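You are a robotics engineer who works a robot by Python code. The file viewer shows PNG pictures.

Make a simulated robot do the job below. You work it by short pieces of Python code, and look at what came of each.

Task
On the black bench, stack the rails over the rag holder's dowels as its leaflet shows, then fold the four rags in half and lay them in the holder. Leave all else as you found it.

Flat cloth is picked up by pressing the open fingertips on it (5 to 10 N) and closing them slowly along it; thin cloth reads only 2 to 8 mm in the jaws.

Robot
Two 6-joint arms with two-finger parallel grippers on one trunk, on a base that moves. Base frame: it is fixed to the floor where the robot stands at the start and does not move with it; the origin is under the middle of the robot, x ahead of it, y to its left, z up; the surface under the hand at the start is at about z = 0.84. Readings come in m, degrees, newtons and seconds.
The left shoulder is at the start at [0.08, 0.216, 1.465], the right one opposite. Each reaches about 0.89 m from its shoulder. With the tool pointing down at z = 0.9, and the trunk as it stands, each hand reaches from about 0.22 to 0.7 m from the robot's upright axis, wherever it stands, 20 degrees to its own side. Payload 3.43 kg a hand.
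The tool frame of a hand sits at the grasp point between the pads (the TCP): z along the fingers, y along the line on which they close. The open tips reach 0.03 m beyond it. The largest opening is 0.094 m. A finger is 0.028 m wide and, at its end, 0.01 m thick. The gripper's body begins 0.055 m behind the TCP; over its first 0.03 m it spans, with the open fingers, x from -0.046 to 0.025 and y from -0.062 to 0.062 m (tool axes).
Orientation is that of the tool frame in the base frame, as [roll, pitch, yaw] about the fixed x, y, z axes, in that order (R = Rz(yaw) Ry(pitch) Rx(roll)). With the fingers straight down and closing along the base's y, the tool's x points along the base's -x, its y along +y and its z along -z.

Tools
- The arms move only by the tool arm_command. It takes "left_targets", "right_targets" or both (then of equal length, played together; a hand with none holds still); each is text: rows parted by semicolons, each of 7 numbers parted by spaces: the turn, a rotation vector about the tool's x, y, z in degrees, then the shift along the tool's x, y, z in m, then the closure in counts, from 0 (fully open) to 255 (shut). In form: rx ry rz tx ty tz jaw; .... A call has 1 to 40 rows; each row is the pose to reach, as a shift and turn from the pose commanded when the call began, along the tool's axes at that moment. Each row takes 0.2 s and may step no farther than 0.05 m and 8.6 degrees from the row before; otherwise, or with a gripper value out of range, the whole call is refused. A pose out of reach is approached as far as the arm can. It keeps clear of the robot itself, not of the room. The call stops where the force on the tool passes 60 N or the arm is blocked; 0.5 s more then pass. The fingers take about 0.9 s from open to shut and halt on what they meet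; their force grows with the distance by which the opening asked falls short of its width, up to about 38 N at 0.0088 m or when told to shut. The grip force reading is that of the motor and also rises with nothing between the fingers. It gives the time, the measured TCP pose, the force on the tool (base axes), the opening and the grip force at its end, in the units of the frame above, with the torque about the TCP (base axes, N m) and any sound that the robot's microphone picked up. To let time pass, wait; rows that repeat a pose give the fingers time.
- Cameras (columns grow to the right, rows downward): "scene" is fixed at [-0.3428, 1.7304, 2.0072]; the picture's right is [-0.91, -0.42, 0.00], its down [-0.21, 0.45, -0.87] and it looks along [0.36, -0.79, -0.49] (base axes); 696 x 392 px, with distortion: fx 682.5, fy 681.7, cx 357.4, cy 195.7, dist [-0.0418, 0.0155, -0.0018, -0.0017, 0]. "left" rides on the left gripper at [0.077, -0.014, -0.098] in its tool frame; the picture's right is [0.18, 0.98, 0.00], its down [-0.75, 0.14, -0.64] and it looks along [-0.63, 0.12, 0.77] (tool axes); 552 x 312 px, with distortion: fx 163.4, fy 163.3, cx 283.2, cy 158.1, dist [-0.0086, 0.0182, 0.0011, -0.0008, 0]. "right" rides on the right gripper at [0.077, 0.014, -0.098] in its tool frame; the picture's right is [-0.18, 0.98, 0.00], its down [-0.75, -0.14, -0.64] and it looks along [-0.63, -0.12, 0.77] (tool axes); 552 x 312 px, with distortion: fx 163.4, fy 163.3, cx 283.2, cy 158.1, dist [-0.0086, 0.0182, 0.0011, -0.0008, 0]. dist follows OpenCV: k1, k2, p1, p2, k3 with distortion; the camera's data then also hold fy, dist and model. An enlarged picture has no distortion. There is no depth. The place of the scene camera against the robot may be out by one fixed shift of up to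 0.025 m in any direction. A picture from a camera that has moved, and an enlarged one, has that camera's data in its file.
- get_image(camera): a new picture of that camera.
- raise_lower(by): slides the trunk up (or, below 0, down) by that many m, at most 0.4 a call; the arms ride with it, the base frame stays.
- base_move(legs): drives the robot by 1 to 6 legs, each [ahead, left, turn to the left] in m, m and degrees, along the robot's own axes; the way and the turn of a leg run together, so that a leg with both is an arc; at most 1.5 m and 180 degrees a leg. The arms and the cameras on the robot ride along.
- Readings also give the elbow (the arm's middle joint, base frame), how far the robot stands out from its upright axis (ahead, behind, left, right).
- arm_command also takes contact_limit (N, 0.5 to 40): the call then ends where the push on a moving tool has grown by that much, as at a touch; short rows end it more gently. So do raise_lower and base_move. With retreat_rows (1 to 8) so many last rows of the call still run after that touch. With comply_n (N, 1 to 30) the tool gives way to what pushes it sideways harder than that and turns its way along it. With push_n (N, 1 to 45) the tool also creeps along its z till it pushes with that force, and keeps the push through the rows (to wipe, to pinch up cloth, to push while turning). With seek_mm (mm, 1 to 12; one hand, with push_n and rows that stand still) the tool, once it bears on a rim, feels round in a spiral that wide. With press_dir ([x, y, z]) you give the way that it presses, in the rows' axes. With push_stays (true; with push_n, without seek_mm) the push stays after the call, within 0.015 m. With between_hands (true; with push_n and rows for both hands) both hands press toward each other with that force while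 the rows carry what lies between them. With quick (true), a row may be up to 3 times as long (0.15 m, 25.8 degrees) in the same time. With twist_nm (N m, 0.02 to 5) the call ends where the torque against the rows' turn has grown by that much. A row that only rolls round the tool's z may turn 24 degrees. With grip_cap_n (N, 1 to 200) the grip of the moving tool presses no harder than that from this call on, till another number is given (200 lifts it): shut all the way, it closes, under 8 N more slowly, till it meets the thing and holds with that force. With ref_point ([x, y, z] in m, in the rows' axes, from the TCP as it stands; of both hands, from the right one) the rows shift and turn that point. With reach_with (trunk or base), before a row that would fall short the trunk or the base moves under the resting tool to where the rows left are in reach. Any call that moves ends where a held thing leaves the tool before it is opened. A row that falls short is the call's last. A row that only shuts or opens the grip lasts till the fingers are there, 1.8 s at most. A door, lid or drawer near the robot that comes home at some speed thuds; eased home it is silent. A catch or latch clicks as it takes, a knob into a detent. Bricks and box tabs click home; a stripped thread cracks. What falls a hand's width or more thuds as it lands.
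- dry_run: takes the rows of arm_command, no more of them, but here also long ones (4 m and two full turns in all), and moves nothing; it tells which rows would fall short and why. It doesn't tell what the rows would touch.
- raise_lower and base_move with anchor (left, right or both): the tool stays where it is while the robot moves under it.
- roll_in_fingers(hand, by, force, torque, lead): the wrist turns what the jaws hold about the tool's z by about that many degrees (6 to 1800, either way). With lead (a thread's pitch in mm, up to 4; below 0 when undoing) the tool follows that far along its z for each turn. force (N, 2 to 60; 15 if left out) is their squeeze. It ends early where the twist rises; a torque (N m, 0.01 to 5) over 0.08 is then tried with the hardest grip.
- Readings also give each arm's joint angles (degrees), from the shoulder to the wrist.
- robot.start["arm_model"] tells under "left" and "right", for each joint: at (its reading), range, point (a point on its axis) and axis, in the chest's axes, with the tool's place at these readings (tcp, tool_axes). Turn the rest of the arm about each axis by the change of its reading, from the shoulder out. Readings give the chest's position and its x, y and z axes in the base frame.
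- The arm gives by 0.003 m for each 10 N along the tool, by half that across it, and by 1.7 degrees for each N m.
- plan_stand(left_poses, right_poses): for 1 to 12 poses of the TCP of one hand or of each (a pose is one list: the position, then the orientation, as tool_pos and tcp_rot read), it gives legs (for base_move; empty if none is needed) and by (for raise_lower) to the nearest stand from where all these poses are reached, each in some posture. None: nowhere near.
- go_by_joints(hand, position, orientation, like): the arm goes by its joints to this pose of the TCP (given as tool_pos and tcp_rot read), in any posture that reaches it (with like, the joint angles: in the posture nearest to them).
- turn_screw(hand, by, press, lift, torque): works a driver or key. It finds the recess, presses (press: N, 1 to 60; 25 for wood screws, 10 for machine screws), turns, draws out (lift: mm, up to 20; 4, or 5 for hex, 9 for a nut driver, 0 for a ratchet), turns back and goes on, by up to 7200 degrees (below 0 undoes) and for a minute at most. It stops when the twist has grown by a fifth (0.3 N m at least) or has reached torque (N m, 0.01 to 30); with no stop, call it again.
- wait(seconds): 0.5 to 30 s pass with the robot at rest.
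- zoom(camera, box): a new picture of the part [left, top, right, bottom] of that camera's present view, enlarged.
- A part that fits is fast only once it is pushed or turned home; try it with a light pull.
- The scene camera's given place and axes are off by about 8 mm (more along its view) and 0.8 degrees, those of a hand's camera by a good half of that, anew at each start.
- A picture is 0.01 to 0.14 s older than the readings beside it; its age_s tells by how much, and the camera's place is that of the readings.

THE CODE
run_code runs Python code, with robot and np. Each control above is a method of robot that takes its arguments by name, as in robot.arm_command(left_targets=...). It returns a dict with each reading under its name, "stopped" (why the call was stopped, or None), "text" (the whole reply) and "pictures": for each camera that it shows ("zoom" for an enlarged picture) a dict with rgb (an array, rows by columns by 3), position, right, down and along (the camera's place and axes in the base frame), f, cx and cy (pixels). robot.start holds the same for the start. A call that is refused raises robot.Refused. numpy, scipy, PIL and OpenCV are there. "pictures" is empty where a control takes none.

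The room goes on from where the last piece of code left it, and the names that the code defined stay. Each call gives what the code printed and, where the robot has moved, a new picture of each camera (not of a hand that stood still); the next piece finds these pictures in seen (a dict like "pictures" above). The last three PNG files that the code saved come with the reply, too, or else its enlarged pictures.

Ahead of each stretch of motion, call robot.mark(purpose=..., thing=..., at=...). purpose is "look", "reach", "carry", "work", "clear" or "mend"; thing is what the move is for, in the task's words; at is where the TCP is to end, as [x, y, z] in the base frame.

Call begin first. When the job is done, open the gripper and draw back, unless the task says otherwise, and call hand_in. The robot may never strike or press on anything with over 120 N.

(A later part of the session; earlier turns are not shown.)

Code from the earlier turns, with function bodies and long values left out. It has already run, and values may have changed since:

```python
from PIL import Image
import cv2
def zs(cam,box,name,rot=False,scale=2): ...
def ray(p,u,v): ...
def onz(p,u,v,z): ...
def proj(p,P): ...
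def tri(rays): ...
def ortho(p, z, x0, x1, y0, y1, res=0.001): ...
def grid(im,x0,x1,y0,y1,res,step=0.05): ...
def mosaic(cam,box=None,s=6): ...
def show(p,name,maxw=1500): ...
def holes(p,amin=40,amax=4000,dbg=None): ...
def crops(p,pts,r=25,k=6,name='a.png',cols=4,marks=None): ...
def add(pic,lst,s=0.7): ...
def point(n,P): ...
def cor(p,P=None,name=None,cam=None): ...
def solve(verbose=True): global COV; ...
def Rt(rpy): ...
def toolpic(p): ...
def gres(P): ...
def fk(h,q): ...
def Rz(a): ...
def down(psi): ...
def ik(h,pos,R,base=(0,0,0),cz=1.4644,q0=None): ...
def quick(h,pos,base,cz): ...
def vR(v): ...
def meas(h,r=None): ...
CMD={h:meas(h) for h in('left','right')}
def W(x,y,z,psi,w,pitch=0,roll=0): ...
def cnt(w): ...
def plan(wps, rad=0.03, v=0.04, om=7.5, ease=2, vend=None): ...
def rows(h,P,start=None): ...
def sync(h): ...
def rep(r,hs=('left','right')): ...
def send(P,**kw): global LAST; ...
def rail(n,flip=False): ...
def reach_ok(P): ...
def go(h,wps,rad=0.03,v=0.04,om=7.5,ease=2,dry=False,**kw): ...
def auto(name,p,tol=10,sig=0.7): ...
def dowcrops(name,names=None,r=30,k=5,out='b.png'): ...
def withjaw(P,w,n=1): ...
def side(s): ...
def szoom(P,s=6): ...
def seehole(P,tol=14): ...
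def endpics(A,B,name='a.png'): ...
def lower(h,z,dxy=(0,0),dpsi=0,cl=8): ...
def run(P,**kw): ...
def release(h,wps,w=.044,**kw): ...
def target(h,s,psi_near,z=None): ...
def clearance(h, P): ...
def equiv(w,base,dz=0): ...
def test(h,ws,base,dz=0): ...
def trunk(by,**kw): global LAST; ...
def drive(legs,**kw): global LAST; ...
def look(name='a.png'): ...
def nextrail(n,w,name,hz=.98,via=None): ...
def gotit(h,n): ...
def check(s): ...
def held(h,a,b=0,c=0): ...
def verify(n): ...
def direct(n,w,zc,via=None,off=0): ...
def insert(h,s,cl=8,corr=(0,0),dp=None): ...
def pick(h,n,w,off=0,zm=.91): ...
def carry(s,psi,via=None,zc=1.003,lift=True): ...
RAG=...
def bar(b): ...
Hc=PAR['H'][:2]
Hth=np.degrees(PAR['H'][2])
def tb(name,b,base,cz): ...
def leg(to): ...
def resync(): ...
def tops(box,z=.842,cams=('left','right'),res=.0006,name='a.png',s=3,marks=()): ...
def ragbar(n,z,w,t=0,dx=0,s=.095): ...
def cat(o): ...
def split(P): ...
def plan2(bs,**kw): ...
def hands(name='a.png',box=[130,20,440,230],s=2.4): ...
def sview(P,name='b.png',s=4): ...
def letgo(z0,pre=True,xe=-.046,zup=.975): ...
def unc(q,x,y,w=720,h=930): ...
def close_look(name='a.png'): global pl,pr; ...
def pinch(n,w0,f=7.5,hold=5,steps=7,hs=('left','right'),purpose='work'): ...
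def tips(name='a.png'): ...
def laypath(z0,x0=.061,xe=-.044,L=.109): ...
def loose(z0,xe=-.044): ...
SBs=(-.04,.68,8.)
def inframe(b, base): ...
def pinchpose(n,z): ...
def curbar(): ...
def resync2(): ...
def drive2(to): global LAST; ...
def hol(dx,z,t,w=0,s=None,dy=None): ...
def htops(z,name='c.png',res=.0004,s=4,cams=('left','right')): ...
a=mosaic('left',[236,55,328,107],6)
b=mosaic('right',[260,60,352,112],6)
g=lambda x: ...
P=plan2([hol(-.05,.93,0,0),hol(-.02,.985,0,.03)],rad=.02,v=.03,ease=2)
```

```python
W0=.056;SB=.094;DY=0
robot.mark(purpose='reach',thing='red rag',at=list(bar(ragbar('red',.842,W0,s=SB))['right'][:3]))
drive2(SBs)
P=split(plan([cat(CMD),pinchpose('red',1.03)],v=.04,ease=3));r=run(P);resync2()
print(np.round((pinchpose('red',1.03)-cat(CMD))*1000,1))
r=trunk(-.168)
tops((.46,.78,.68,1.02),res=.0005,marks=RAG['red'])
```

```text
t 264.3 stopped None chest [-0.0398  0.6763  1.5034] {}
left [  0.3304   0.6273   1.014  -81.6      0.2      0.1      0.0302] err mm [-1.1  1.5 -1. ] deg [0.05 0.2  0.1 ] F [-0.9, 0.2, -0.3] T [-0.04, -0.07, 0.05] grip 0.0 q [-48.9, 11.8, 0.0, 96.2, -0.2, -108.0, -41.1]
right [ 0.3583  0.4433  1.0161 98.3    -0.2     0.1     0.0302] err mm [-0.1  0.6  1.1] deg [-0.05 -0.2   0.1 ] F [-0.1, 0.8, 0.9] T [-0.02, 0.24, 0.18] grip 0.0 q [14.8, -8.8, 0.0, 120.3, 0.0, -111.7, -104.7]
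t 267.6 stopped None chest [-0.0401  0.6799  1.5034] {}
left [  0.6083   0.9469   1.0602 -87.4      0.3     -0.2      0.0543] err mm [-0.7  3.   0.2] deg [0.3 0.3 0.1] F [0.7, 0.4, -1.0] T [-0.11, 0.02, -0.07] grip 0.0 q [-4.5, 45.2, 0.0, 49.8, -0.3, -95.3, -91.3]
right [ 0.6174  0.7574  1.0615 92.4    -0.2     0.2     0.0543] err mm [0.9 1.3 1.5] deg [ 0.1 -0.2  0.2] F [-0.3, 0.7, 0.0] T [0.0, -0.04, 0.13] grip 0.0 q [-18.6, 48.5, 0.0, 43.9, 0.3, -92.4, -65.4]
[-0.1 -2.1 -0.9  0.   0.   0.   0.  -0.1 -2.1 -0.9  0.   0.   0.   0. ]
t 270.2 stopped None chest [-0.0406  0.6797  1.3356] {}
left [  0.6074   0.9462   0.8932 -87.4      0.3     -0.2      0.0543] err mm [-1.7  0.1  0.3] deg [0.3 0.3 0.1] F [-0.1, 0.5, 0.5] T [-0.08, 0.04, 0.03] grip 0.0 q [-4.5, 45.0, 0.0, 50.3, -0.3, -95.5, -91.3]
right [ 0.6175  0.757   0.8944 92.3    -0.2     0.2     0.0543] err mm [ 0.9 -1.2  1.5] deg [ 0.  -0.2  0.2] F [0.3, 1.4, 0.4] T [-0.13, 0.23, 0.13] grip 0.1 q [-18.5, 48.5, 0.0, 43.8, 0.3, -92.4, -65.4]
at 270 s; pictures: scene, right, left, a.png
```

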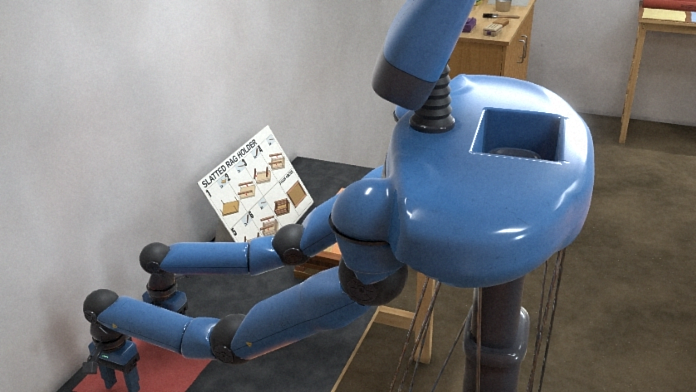

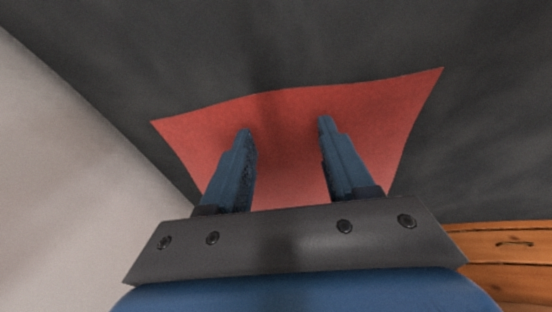

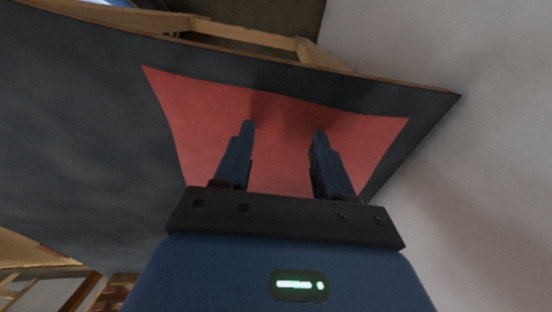

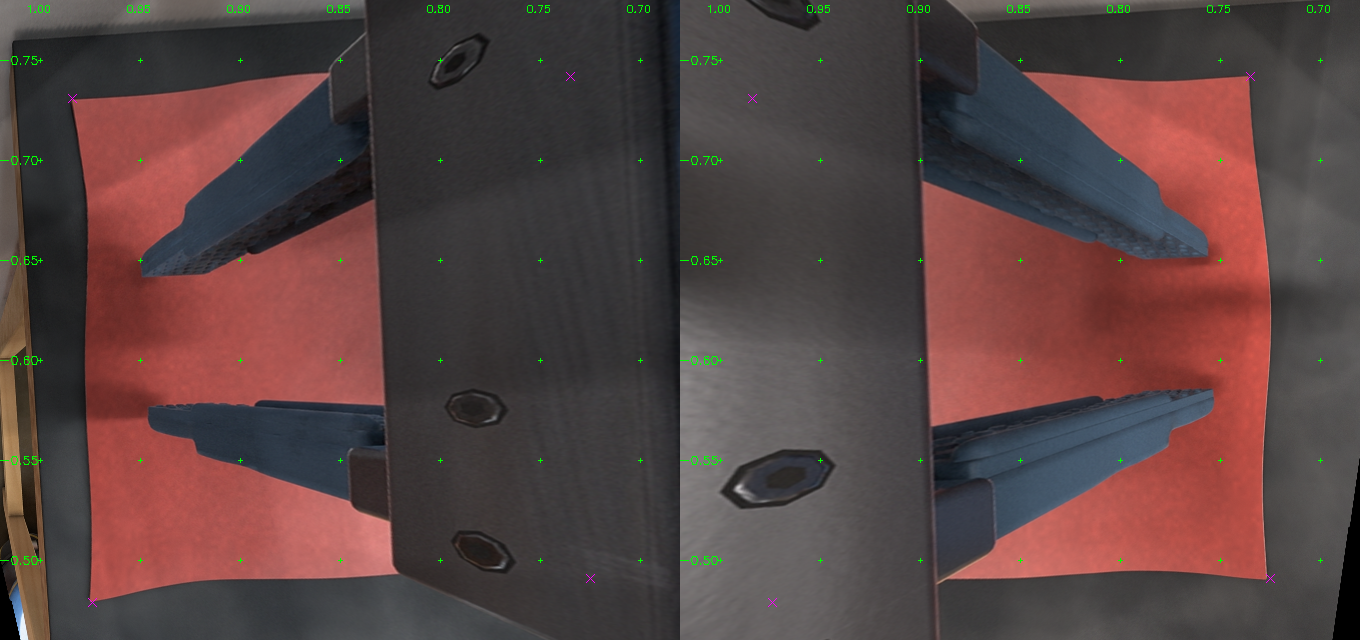

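```python
t=pinchpose('red',.8455);t[0]+=.001;t[7]-=.0007;t[1]+=.0005;t[8]+=.0015
r=run(split(plan([cat(CMD),t],v=.012,ease=1)))
robot.mark(purpose='work',thing='red rag',at=[*CMD['right'][:2],.871])
r=send({h:np.array([CMD[h]]*5) for h in CMD},push_n=7)
fz=[r[h+'_wrist_force'][2] for h in CMD];assert min(fz)>3.5,fz
r=send({h:np.array([np.r_[CMD[h][:6],w] for w in (.050,.045,.039,.032,.024,.016,.008,0)]) for h in CMD},push_n=7)
if not r['stopped']:
    for h in CMD: CMD[h][2]=meas(h)[2]-.0003*r[h+'_wrist_force'][2]-.0008
tips();tops((.46,.78,.68,1.02),res=.0005,marks=RAG['red'],name='c.png')
```

```text
t 271.1 stopped None chest [-0.04    0.6799  1.3356] {}
left [  0.609    0.9451   0.8752 -87.4      0.3     -0.3      0.0543] err mm [-1.   0.7 -0.3] deg [ 0.3  0.3 -0. ] F [-0.5, -1.3, 1.4] T [0.13, 0.03, 0.07] grip 0.1 q [-4.6, 45.7, 0.0, 45.9, -0.3, -91.8, -91.1]
right [ 0.6171  0.7566  0.876  92.3    -0.2     0.3     0.0543] err mm [ 1.3 -1.   0.5] deg [ 0.  -0.2  0.3] F [-0.2, 0.9, 1.9] T [-0.01, -0.05, 0.16] grip 0.1 q [-18.5, 48.9, 0.0, 39.9, 0.3, -88.9, -65.5]
t 272.3 stopped None chest [-0.042   0.6793  1.3358] {}
left [  0.609    0.9448   0.8712 -87.4      0.4      0.       0.0543] err mm [-1.   0.4 -4.3] deg [0.3 0.4 0.3] F [-1.0, 0.1, 7.1] T [0.04, 0.14, 0.11] grip 0.0 q [-4.6, 46.0, 0.0, 44.3, -0.4, -90.4, -91.1]
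right [ 0.6164  0.7563  0.8724 92.4    -0.3     0.      0.0543] err mm [ 0.6 -1.3 -3.1] deg [ 0.1 -0.3  0. ] F [1.3, 0.0, 5.1] T [0.06, 0.1, 0.17] grip 0.0 q [-18.5, 49.1, 0.0, 38.7, 0.2, -87.6, -65.5]
t 277.1 stopped stopped in row 4 (left hand): the held thing left the tool; the commanded pose is now the measured one chest [-0.0412  0.6795  1.3354] {}
left [  0.6088   0.9451   0.8713 -87.9      0.2      0.       0.0308] err mm [-1.2  0.7 -4.2] deg [-0.2  0.2  0.3] F [-1.0, 0.0, 1.6] T [0.07, 0.02, -0.13] grip 0.0 q [-4.6, 45.8, 0.0, 44.9, -0.2, -90.7, -91.6]
right [ 0.6165  0.7567  0.8724 92.4    -0.2     0.1     0.0314] err mm [ 0.7 -0.9 -3.1] deg [ 0.1 -0.2  0.1] F [-1.0, -0.1, 4.2] T [-0.04, -0.01, 0.07] grip 0.1 q [-18.6, 49.1, 0.0, 38.8, 0.2, -87.8, -65.4]
time: 277.1
left_tool_pos: [0.6088, 0.9451, 0.8713]
left_tcp_rot: [-180.0, -0.2, 92.1]
left_wrist_force: [-1.0, 0.0, 1.6]
left_mean force: [0.41, -0.02, 6.99]
left_torque: [0.07, 0.02, -0.13]
left_grip_width: 0.0308
left_finger_force: 0.0
left_joint angles: [-4.6, 45.8, 0.0, 44.9, -0.2, -90.7, -91.6]
left_elbow: [0.292, 0.923, 1.109]
right_tool_pos: [0.6165, 0.7567, 0.8724]
right_tcp_rot: [179.9, 0.2, -87.6]
right_wrist_force: [-1.0, -0.1, 4.2]
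right_mean force: [1.21, 0.8, 7.01]
right_torque: [-0.04, -0.01, 0.07]
right_grip_width: 0.0314
right_finger_force: 0.1
right_joint angles: [-18.6, 49.1, 0.0, 38.8, 0.2, -87.8, -65.4]
right_elbow: [0.336, 0.613, 1.126]
left joints allow a turn about the tool's z of: [80.0, -260.0]
right joints allow a turn about the tool's z of: [230.0, -100.0]
trunk travel left (down, up): [-0.667, 0.173]
robot x, y, heading: [-0.0429, 0.6805, 8.4]
stands out: [0.73, 0.37, 0.3, 0.36]
chest position: [-0.0412, 0.6795, 1.3354]
chest axes: [[0.9894, 0.1451, 0.0005], [-0.1451, 0.9894, 0.0001], [-0.0005, -0.0002, 1.0]]
stopped in row 4 (left hand): the held thing left the tool; the commanded pose is now the measured one
at 277 s; pictures: scene, right, left, a.png, c.png
```

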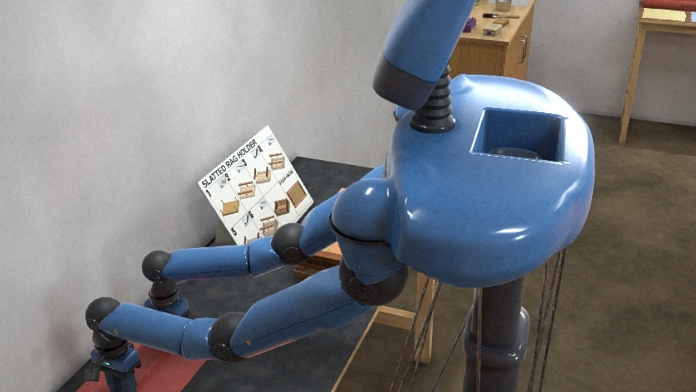

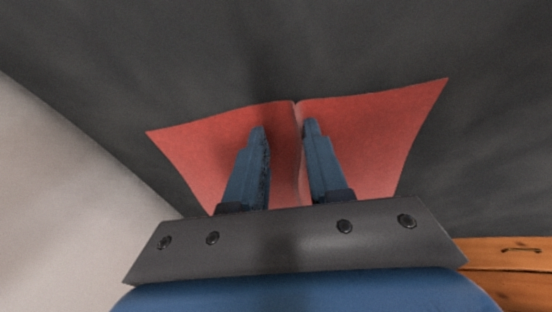

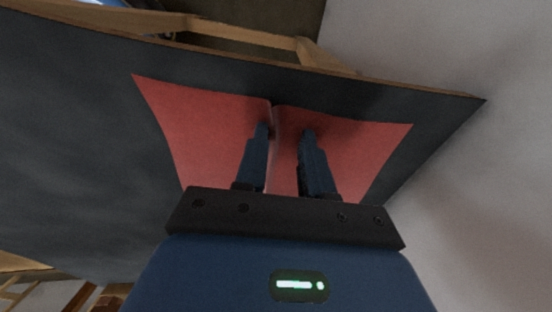

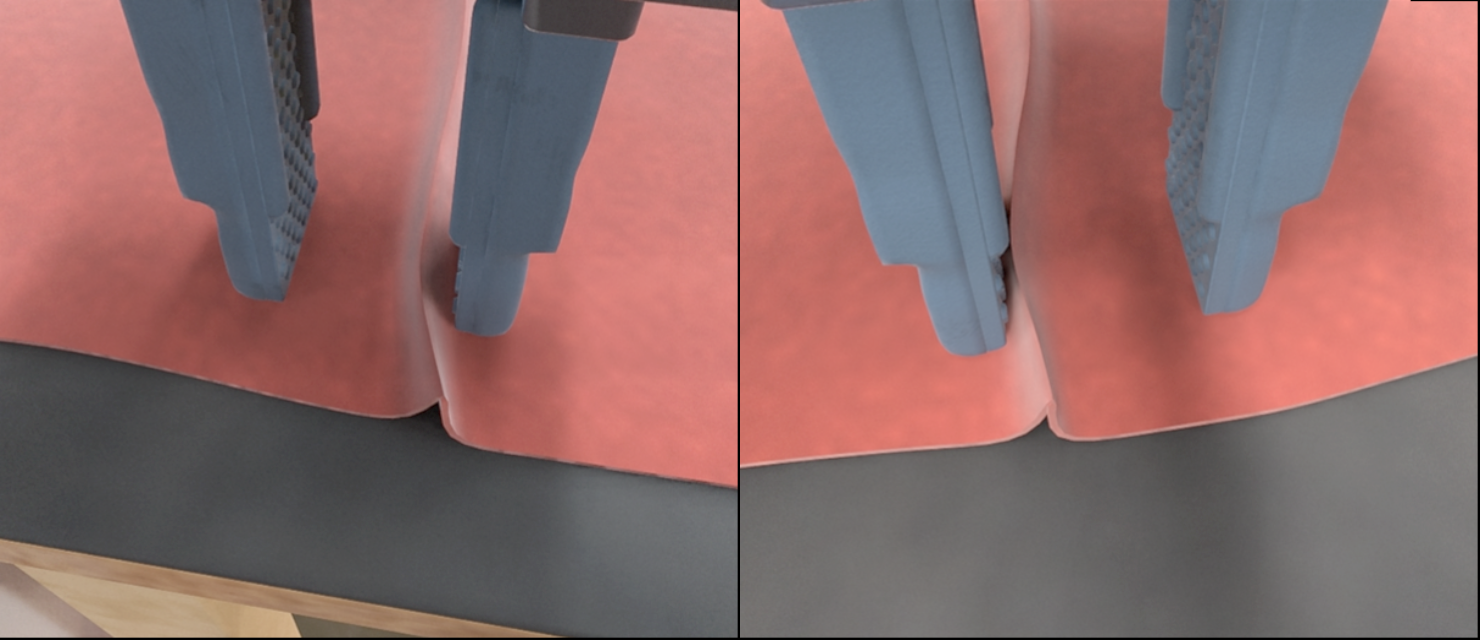

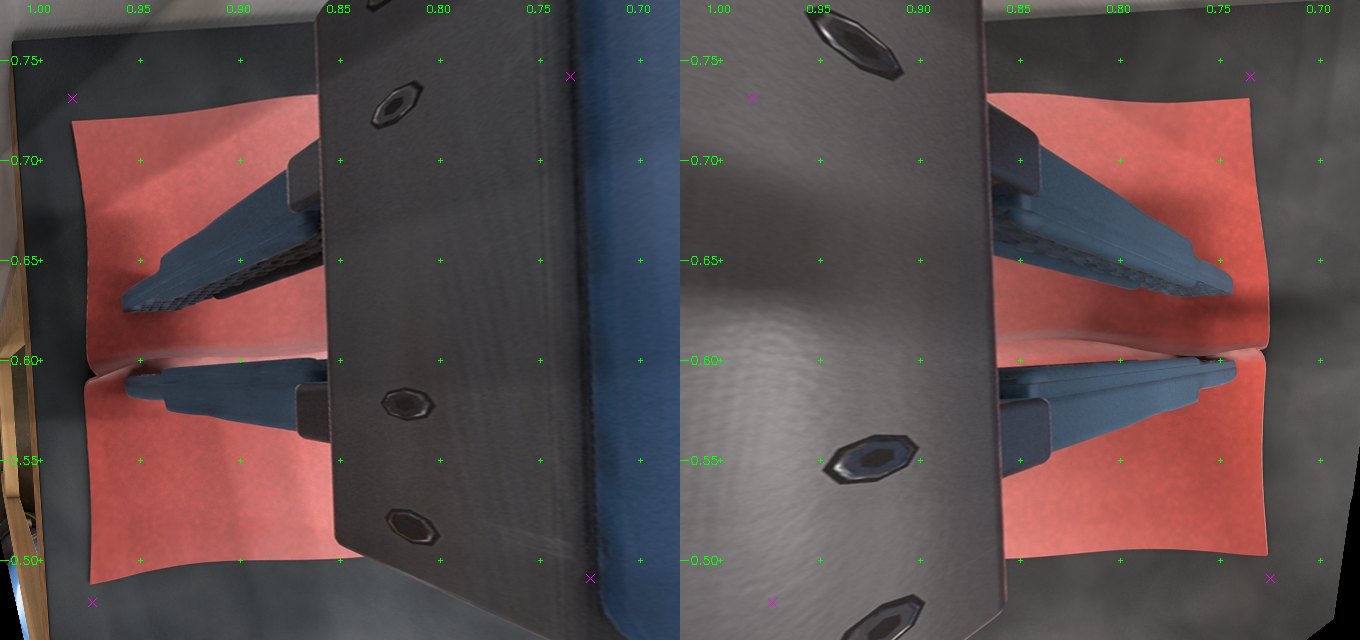

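```python
for h in CMD: sync(h);CMD[h][4:6]=0;CMD[h][6]=meas(h)[6]
P={h:np.array([np.r_[CMD[h][:6],w] for w in (CMD[h][6],.023,.015,.007,0)]) for h in CMD}
r=send(P,push_n=6)
if not r['stopped']:
    for h in CMD: CMD[h][2]=meas(h)[2]-.0003*r[h+'_wrist_force'][2]-.0008
tips();tops((.46,.78,.68,1.02),res=.0005,marks=RAG['red'],name='c.png')
```

```text
t 279.4 stopped None chest [-0.0426  0.6794  1.3356] {}
left [  0.6076   0.9451   0.8712 -87.8      0.3     -0.       0.0022] err mm [-1.2  0.  -0.1] deg [ 0.1  0.3 -0. ] F [-3.8, -2.2, 6.2] T [0.14, 0.18, -0.08] grip 32.0 q [-4.6, 45.7, 0.0, 44.9, -0.2, -90.6, -91.6]
right [ 0.6164  0.7573  0.8724 92.4    -0.5    -0.3     0.0031] err mm [-0.1  0.6  0. ] deg [ 0.  -0.5 -0.3] F [0.4, 2.1, 5.8] T [0.06, 0.15, 0.12] grip 37.2 q [-18.6, 49.0, 0.0, 38.7, 0.3, -87.4, -65.5]
at 279 s; pictures: scene, right, left, a.png, c.png
```

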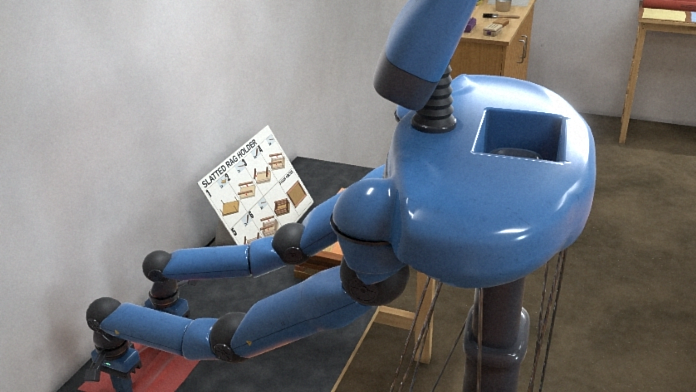

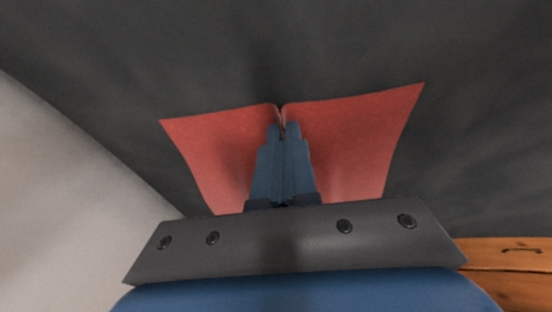

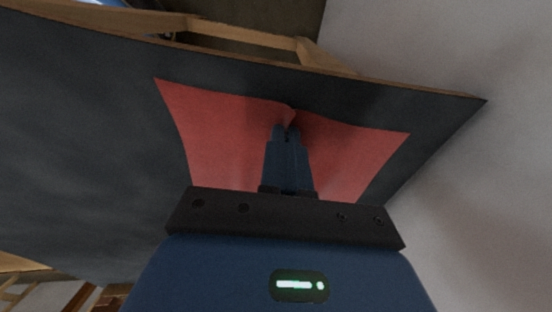

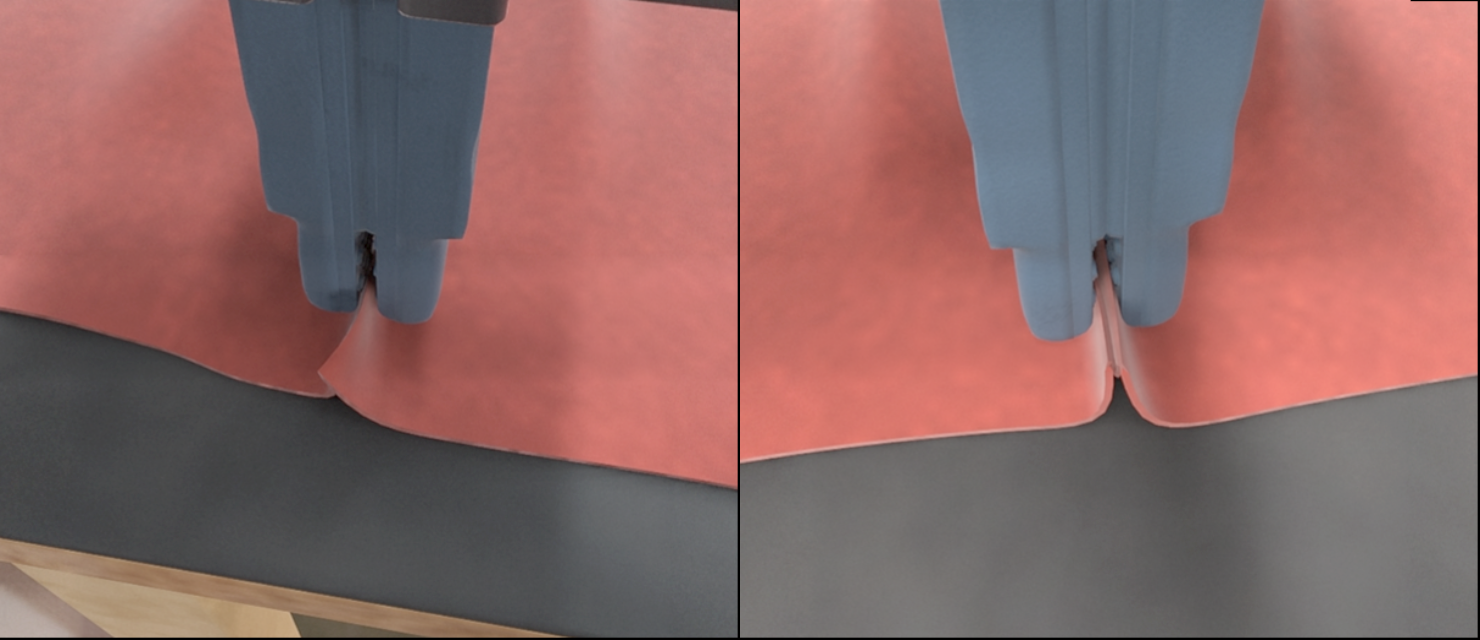

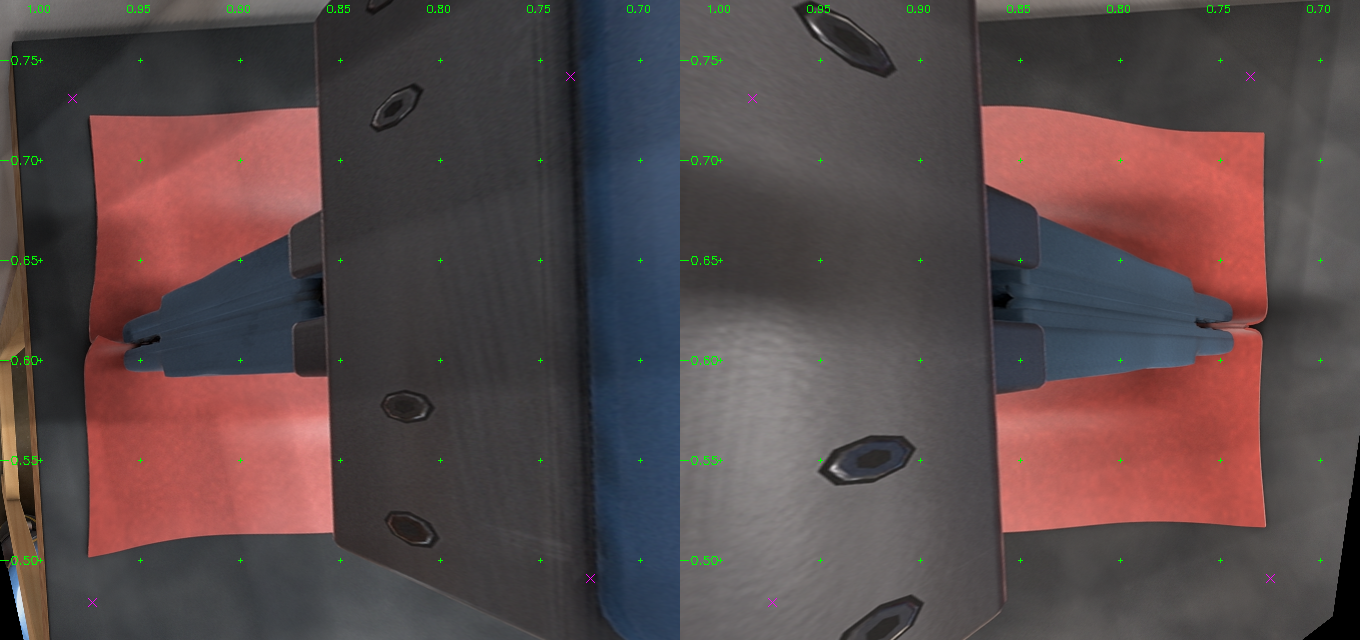

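```python
robot.mark(purpose='work',thing='red rag',at=[.616,.757,1.04])
r=trunk(.168)
for h in CMD: CMD[h][2]=meas(h)[2]
tips();p=sview([.61,.85,.96],s=4)
```

```text
t 282.0 stopped None chest [-0.0397  0.68    1.5039] {}
left [  0.6094   0.945    1.0344 -87.8      0.3      0.2      0.0022] err mm [ 0.6 -0.1 -2.1] deg [0.1 0.3 0.2] F [-0.8, -0.5, -1.1] T [-0.07, -0.15, -0.12] grip 31.5 q [-4.6, 45.5, 0.0, 44.6, -0.3, -89.9, -91.5]
right [ 0.6176  0.757   1.0356 92.4    -0.3    -0.      0.0031] err mm [ 1.1  0.3 -2.3] deg [ 0.  -0.3 -0. ] F [0.7, 0.1, 1.1] T [0.08, 0.14, 0.21] grip 37.6 q [-18.6, 49.1, 0.0, 37.9, 0.3, -86.8, -65.5]
at 284 s; pictures: scene, right, left, a.png, b.png
```

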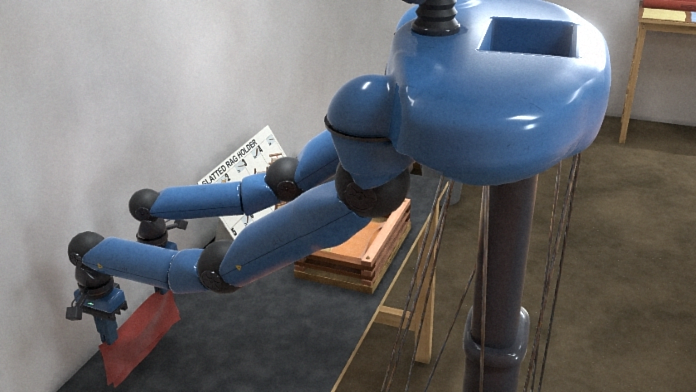

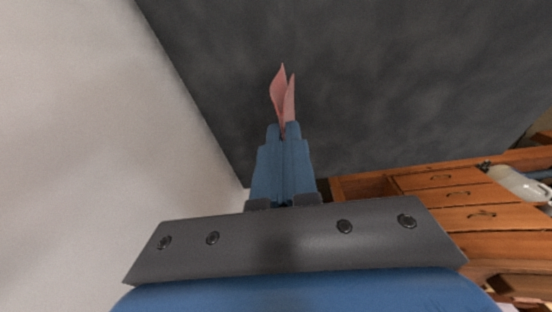

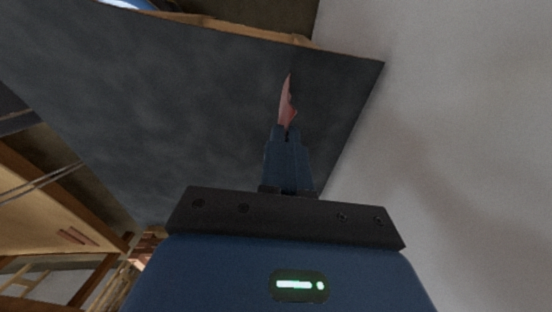

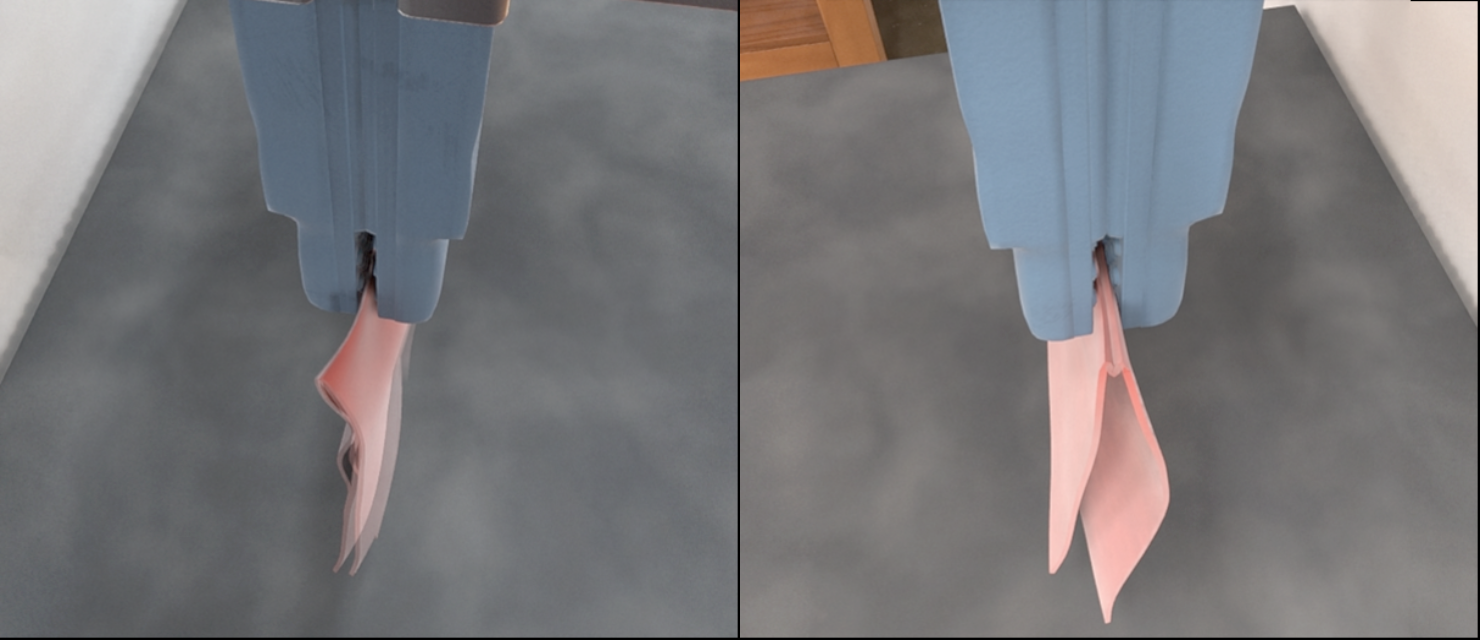

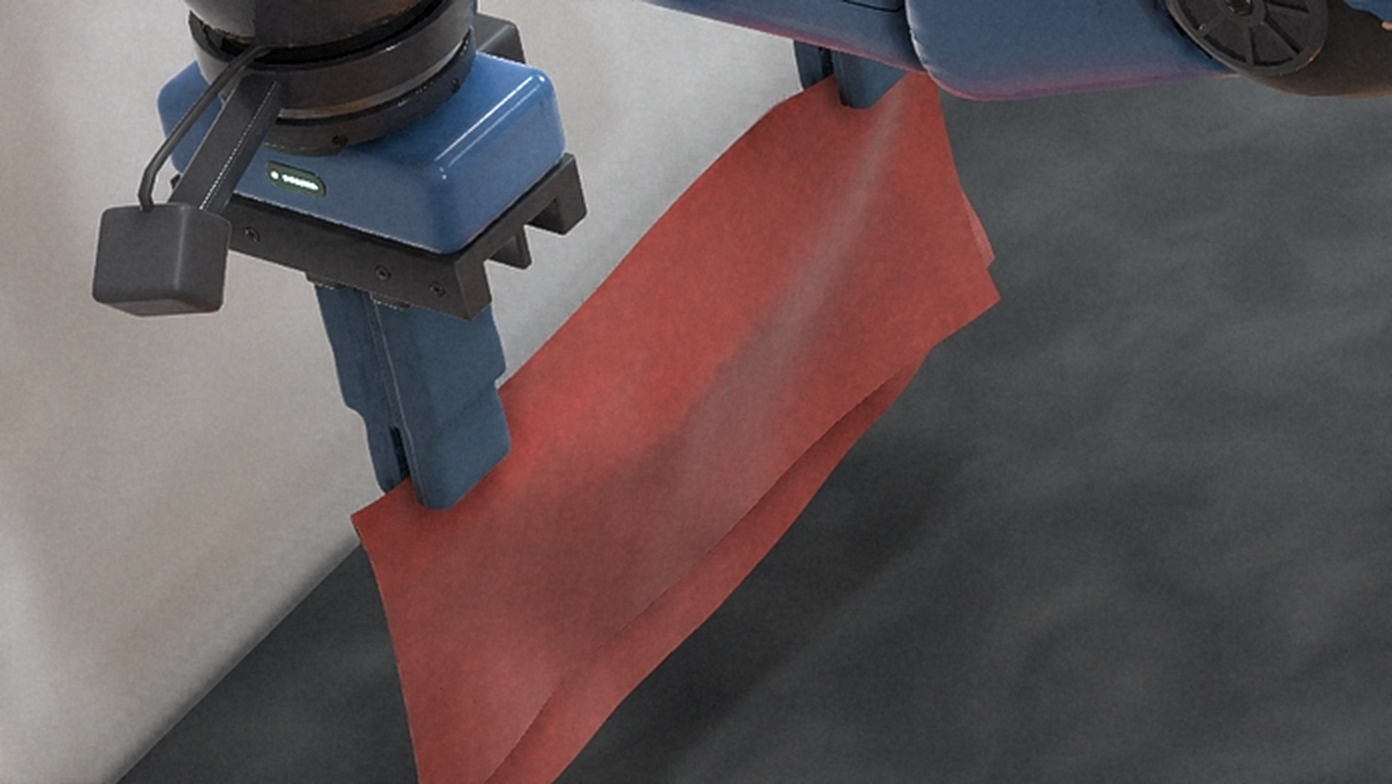

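```python
ps=mosaic('scene',[85,280,201,392],6);show(ps,'b.png')
# rectify onto the hanging plane
b=curbar();print(b)
def vplane(p,b,off=0,res=.0003):
    R=Rz(-b[3]);q=dict(p);A=np.array([[0,0,1.],[0,1,0],[-1,0,0]])
    q['position']=A@R@(p['position']-b[:3])
    for k in('right','down','along'): q[k]=A@R@p[k]
    box=(-.16,.04,-.16,.16);return grid(ortho(q,-off,*box,res),*box,res,.02)
Image.fromarray(vplane(cor(ps),b)).save('a.png')
q=robot.zoom(camera='left',box=[240,55,332,135])['pictures']['zoom'];q2=robot.zoom(camera='right',box=[236,55,328,135])['pictures']['zoom']
Image.fromarray(np.hstack([cv2.resize(x['rgb'][::-1,::-1],None,fx=2,fy=2,interpolation=cv2.INTER_CUBIC)[:,150:-150] for x in(q,q2)])).save('c.png')
```

```text
[0.6127 0.8509 1.005  2.3404 0.     0.0943 0.    ]
at 284 s; pictures: b.png, a.png, c.png
```

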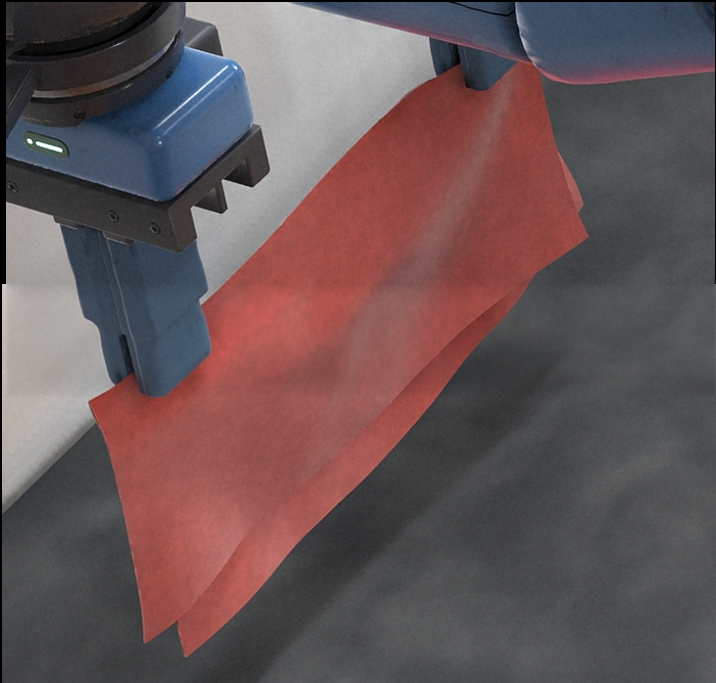

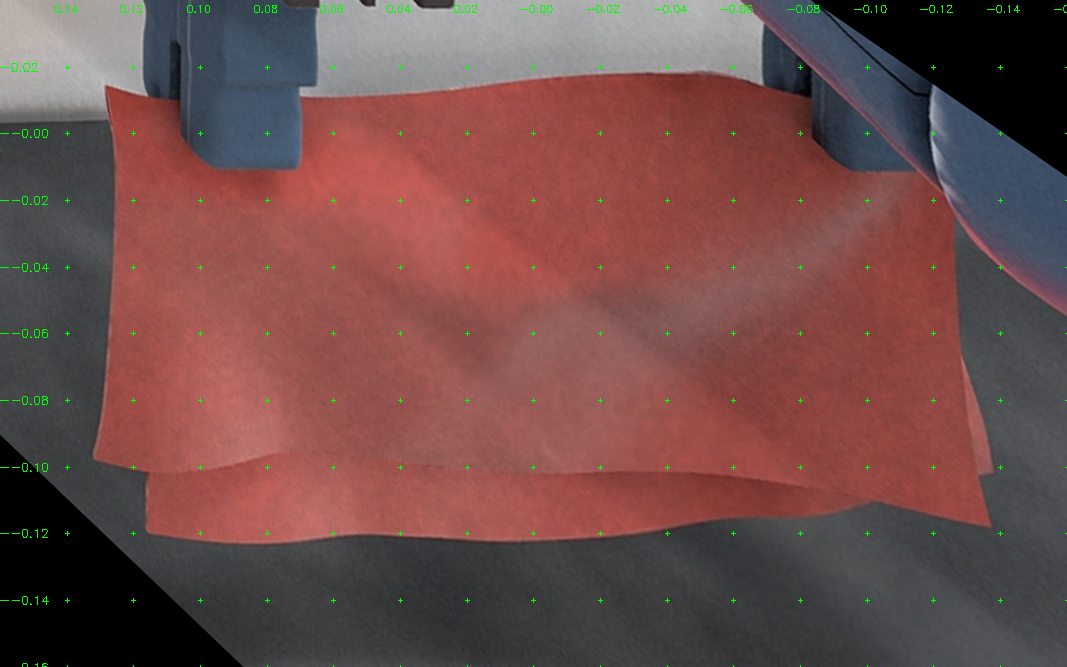

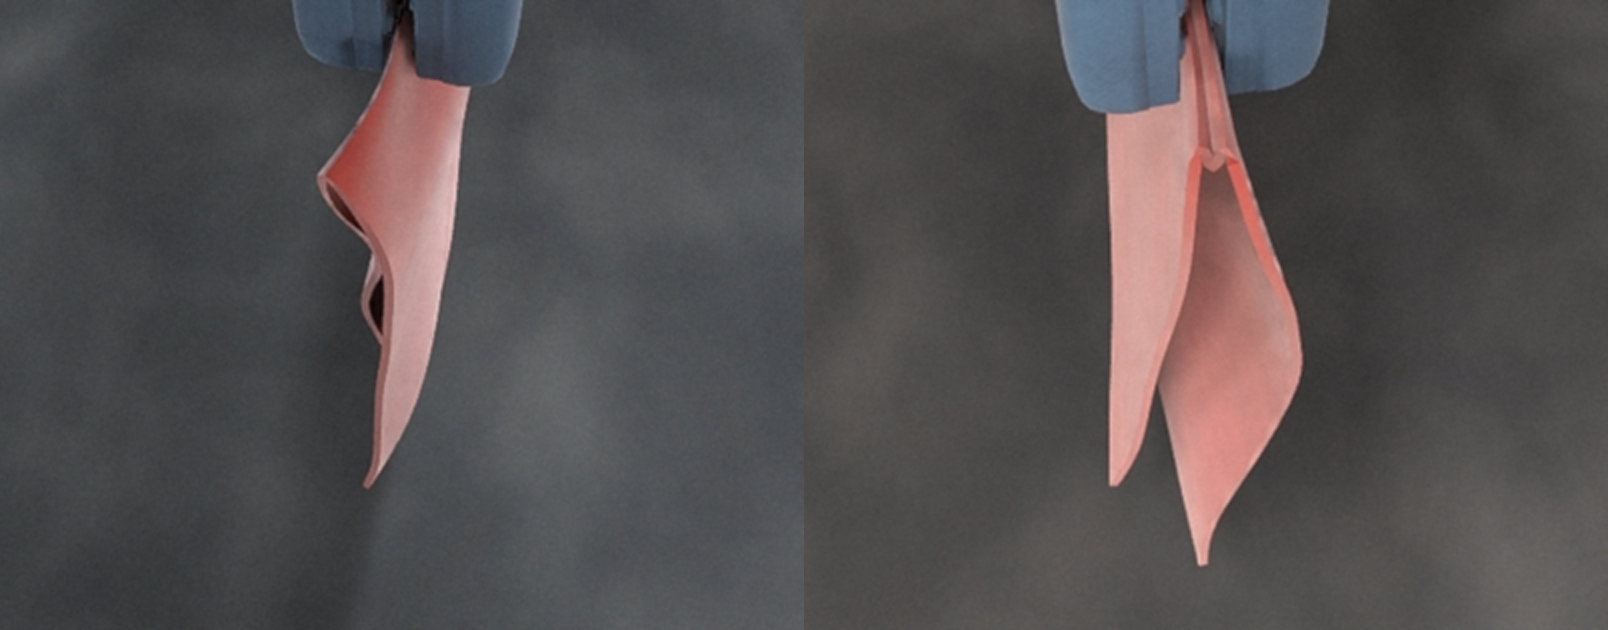

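```python
SB=float(b[5]);DY=0.001
SA3=(-.05,.33,3.7)
LAY2=[hol(-.064,1.008,5),hol(-.038,.993,2),hol(-.008,.970,-2),hol(.018,.938,-5),hol(.039,.908,-5),hol(.048,.895,-3)]
ENT=[hol(-.02,1.08,17),hol(-.06,1.03,9)]
for bb in ENT+LAY2[::2]: tb('',bb,SA3,1.5039)
P=plan2([inframe(x,SA3) for x in ENT[:1]],v=.035,ease=3);print(len(P['left']),reach_ok(P))
Q={h:[bar(inframe(x,SA3))[h] for x in ENT+LAY2] for h in CMD}
print(robot.dry_run(**{h+'_targets':rows(h,Q[h]) for h in Q})['text'])
print(inframe(ENT[0],SA3))
```

```text
| l [-49, 8, 0, 118, -14, -113, -48] e0.00 elb z1.15 | r [7, -11, 0, 138, 2, -111, -96] e0.00 elb z1.14
 | l [-50, 4, 0, 114, -7, -112, -44] e0.00 elb z1.15 | r [8, -16, 0, 134, 1, -109, -97] e0.00 elb z1.14
 | l [-48, 4, 0, 110, -4, -111, -43] e0.00 elb z1.15 | r [7, -15, 0, 129, 1, -110, -97] e0.00 elb z1.14
 | l [-40, 12, 0, 93, 1, -107, -50] e0.00 elb z1.16 | r [5, -3, 0, 111, 0, -110, -96] e0.00 elb z1.14
 | l [-35, 20, 0, 70, 3, -95, -55] e0.00 elb z1.18 | r [5, 6, 0, 90, 0, -101, -95] e0.00 elb z1.15
14 True
every row is in reach
[ 0.3691  0.5857  1.08    8.3912 17.      0.0943  0.    ]
at 284 s; pictures: scene
```

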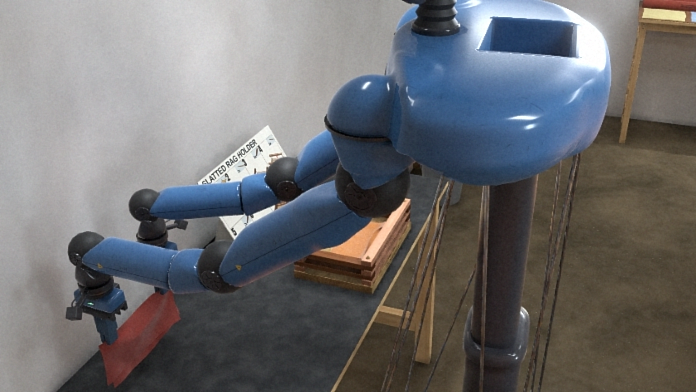

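```python
robot.mark(purpose='carry',thing='red rag',at=list(bar(LAY2[-1])['right'][:3]))
r=run(P)
drive2(SA3)
P=plan2([hol(-.035,1.065,14),hol(-.062,1.025,8)],rad=.02,v=.02,ease=2)
r=run(P);resync2();hands(box=[100,0,470,230],s=2.2)
```

```text
t 286.8 stopped None chest [-0.0406  0.6797  1.5039] {}
left [  0.3472   0.6774   1.1079 -81.8      0.      17.       0.0022] err mm [ 0.5 -0.3 -0.8] deg [-0.19  0.   -0.  ] F [-0.7, 3.1, -1.7] T [-0.3, -0.02, -0.08] grip 32.2 q [-48.4, 7.9, 0.0, 117.5, -13.8, -113.3, -48.5]
right [  0.3746   0.4906   1.1083  98.1     -0.2    -16.8      0.0031] err mm [ 0.4 -0.6 -0.4] deg [-0.29 -0.2   0.2 ] F [0.1, 0.9, 1.3] T [0.04, 0.34, 0.04] grip 37.6 q [7.5, -10.3, 0.0, 137.8, 2.4, -110.8, -96.0]
t 290.1 stopped None chest [-0.0497  0.3338  1.5039] {}
left [  0.3363   0.2994   1.1081 -86.       0.2     17.2      0.0022] err mm [ 0.2 -1.1 -0.6] deg [0.25 0.2  0.2 ] F [1.0, 0.8, -0.9] T [-0.26, -0.04, 0.05] grip 31.8 q [-48.7, 8.0, 0.0, 117.4, -14.3, -113.5, -48.2]
right [  0.3489   0.111    1.109   94.      -0.2    -17.2      0.0031] err mm [ 0.4 -1.3  0.3] deg [ 0.25 -0.2  -0.2 ] F [0.3, 0.4, 0.0] T [0.17, 0.23, -0.03] grip 38.1 q [7.7, -10.5, 0.0, 137.9, 2.8, -110.5, -96.6]
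t 292.0 stopped None chest [-0.0497  0.3305  1.5039] {}
left [  0.2975   0.2914   1.0539 -85.9      0.2      8.3      0.0022] err mm [-0.1 -2.2 -0.8] deg [0.41 0.2  0.3 ] F [0.9, -2.5, -2.0] T [0.3, 0.14, 0.17] grip 31.3 q [-49.8, 4.3, 0.0, 112.8, -7.0, -111.7, -42.7]
right [ 0.3096  0.103   1.0544 94.1    -0.2    -8.4     0.0031] err mm [-0.1 -2.5 -0.3] deg [ 0.41 -0.2  -0.4 ] F [0.8, 0.3, 1.7] T [0.14, 0.2, 0.21] grip 38.0 q [8.6, -15.7, 0.0, 132.9, 1.6, -109.0, -98.3]
at 293 s; pictures: scene, right, left, a.png
```

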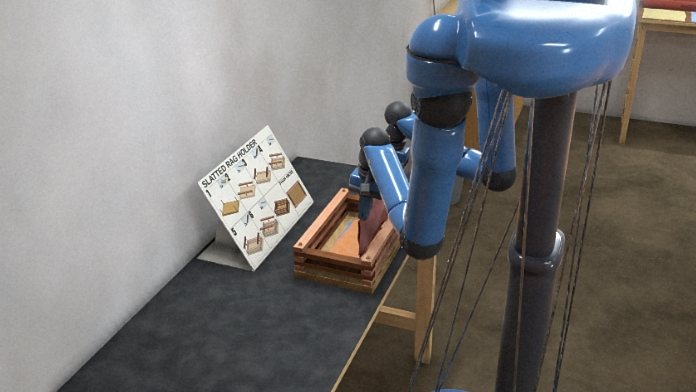

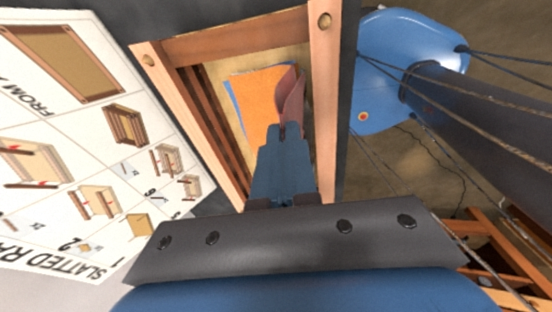

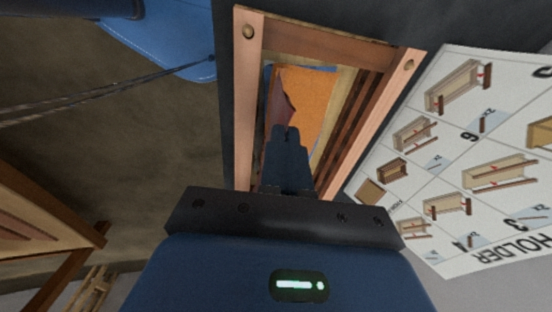

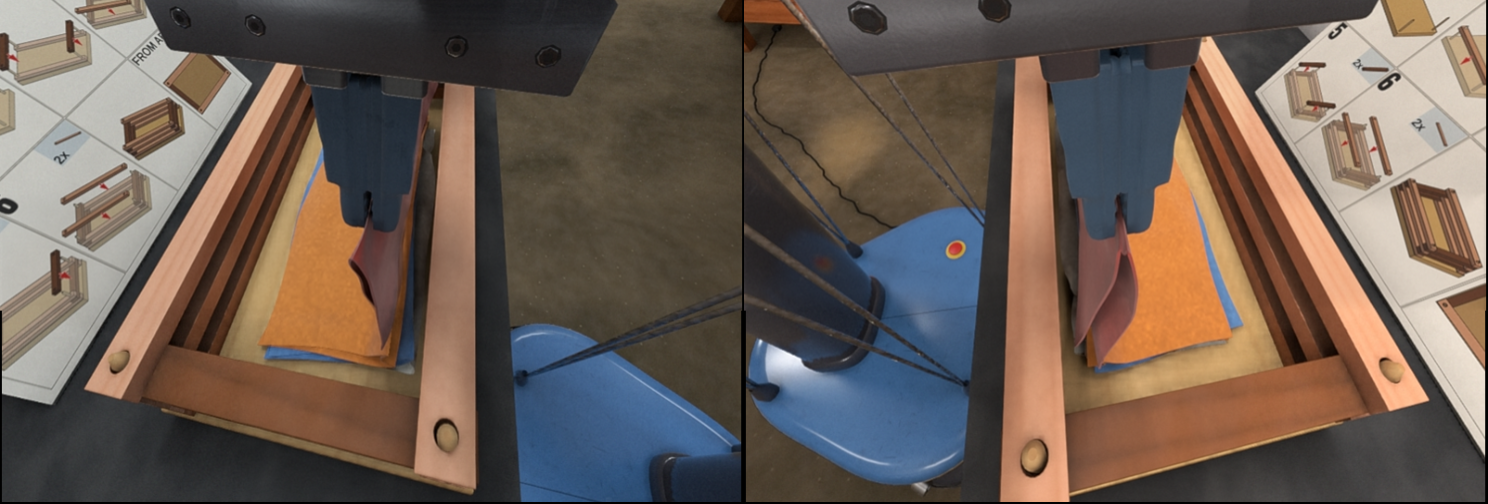

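```python
LAY2=[hol(-.057,1.008,5),hol(-.033,.993,2),hol(-.004,.970,-2),hol(.021,.938,-5),hol(.041,.908,-5),hol(.049,.894,-3)]
P=plan2(LAY2,rad=.012,v=.016,ease=2);r=run(P);hands('b.png',box=[60,0,500,230],s=1.8)
o=cat(bar(hol(.049,.894,-3,.018)))
P=split(np.vstack([o[None],plan([o,cat(bar(hol(.053,.918,-1,.018))),cat(bar(hol(.041,.935,0,.018)))],rad=.01,v=.018,ease=1)]))
robot.mark(purpose='clear',thing='red rag',at=list(P['right'][-1][:3]))
r=run(P);hands('a.png',box=[130,20,440,230],s=2.4);htops(.882,res=.00042)
```

```text
t 296.4 stopped None chest [-0.0495  0.3303  1.5039] {}
left [  0.4153   0.303    0.9248 -86.1      0.5     -2.7      0.0022] err mm [1.2 1.9 0.8] deg [0.21 0.5  0.3 ] F [-0.8, -2.3, -0.9] T [0.19, -0.14, -0.02] grip 32.2 q [-35.0, 20.7, 0.0, 67.3, 1.2, -90.5, -54.8]
right [ 0.4268  0.1141  0.9244 94.1    -0.1     2.7     0.0028] err mm [0.6 1.1 0.4] deg [ 0.41 -0.1  -0.3 ] F [-1.2, 0.7, 1.7] T [0.01, -0.39, 0.22] grip 37.5 q [4.6, 5.7, 0.0, 87.7, -0.1, -96.1, -95.0]
t 299.5 stopped None chest [-0.0496  0.3304  1.5039] {}
left [  0.4049   0.3026   0.9658 -86.       0.6      0.3      0.0182] err mm [0.4 2.1 0.8] deg [0.31 0.6  0.3 ] F [0.1, -2.0, -0.6] T [0.3, 0.08, 0.01] grip 0.0 q [-36.6, 17.1, 0.0, 80.0, -0.7, -97.2, -53.3]
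right [ 0.4175  0.1142  0.9657 94.1    -0.4    -0.3     0.0179] err mm [0.8 1.8 0.7] deg [ 0.41 -0.4  -0.3 ] F [0.7, -0.7, 0.1] T [0.08, 0.16, 0.04] grip 0.0 q [4.9, 2.7, 0.0, 98.9, 0.4, -101.2, -95.2]
at 299 s; pictures: scene, right, left, b.png, a.png, c.png
```

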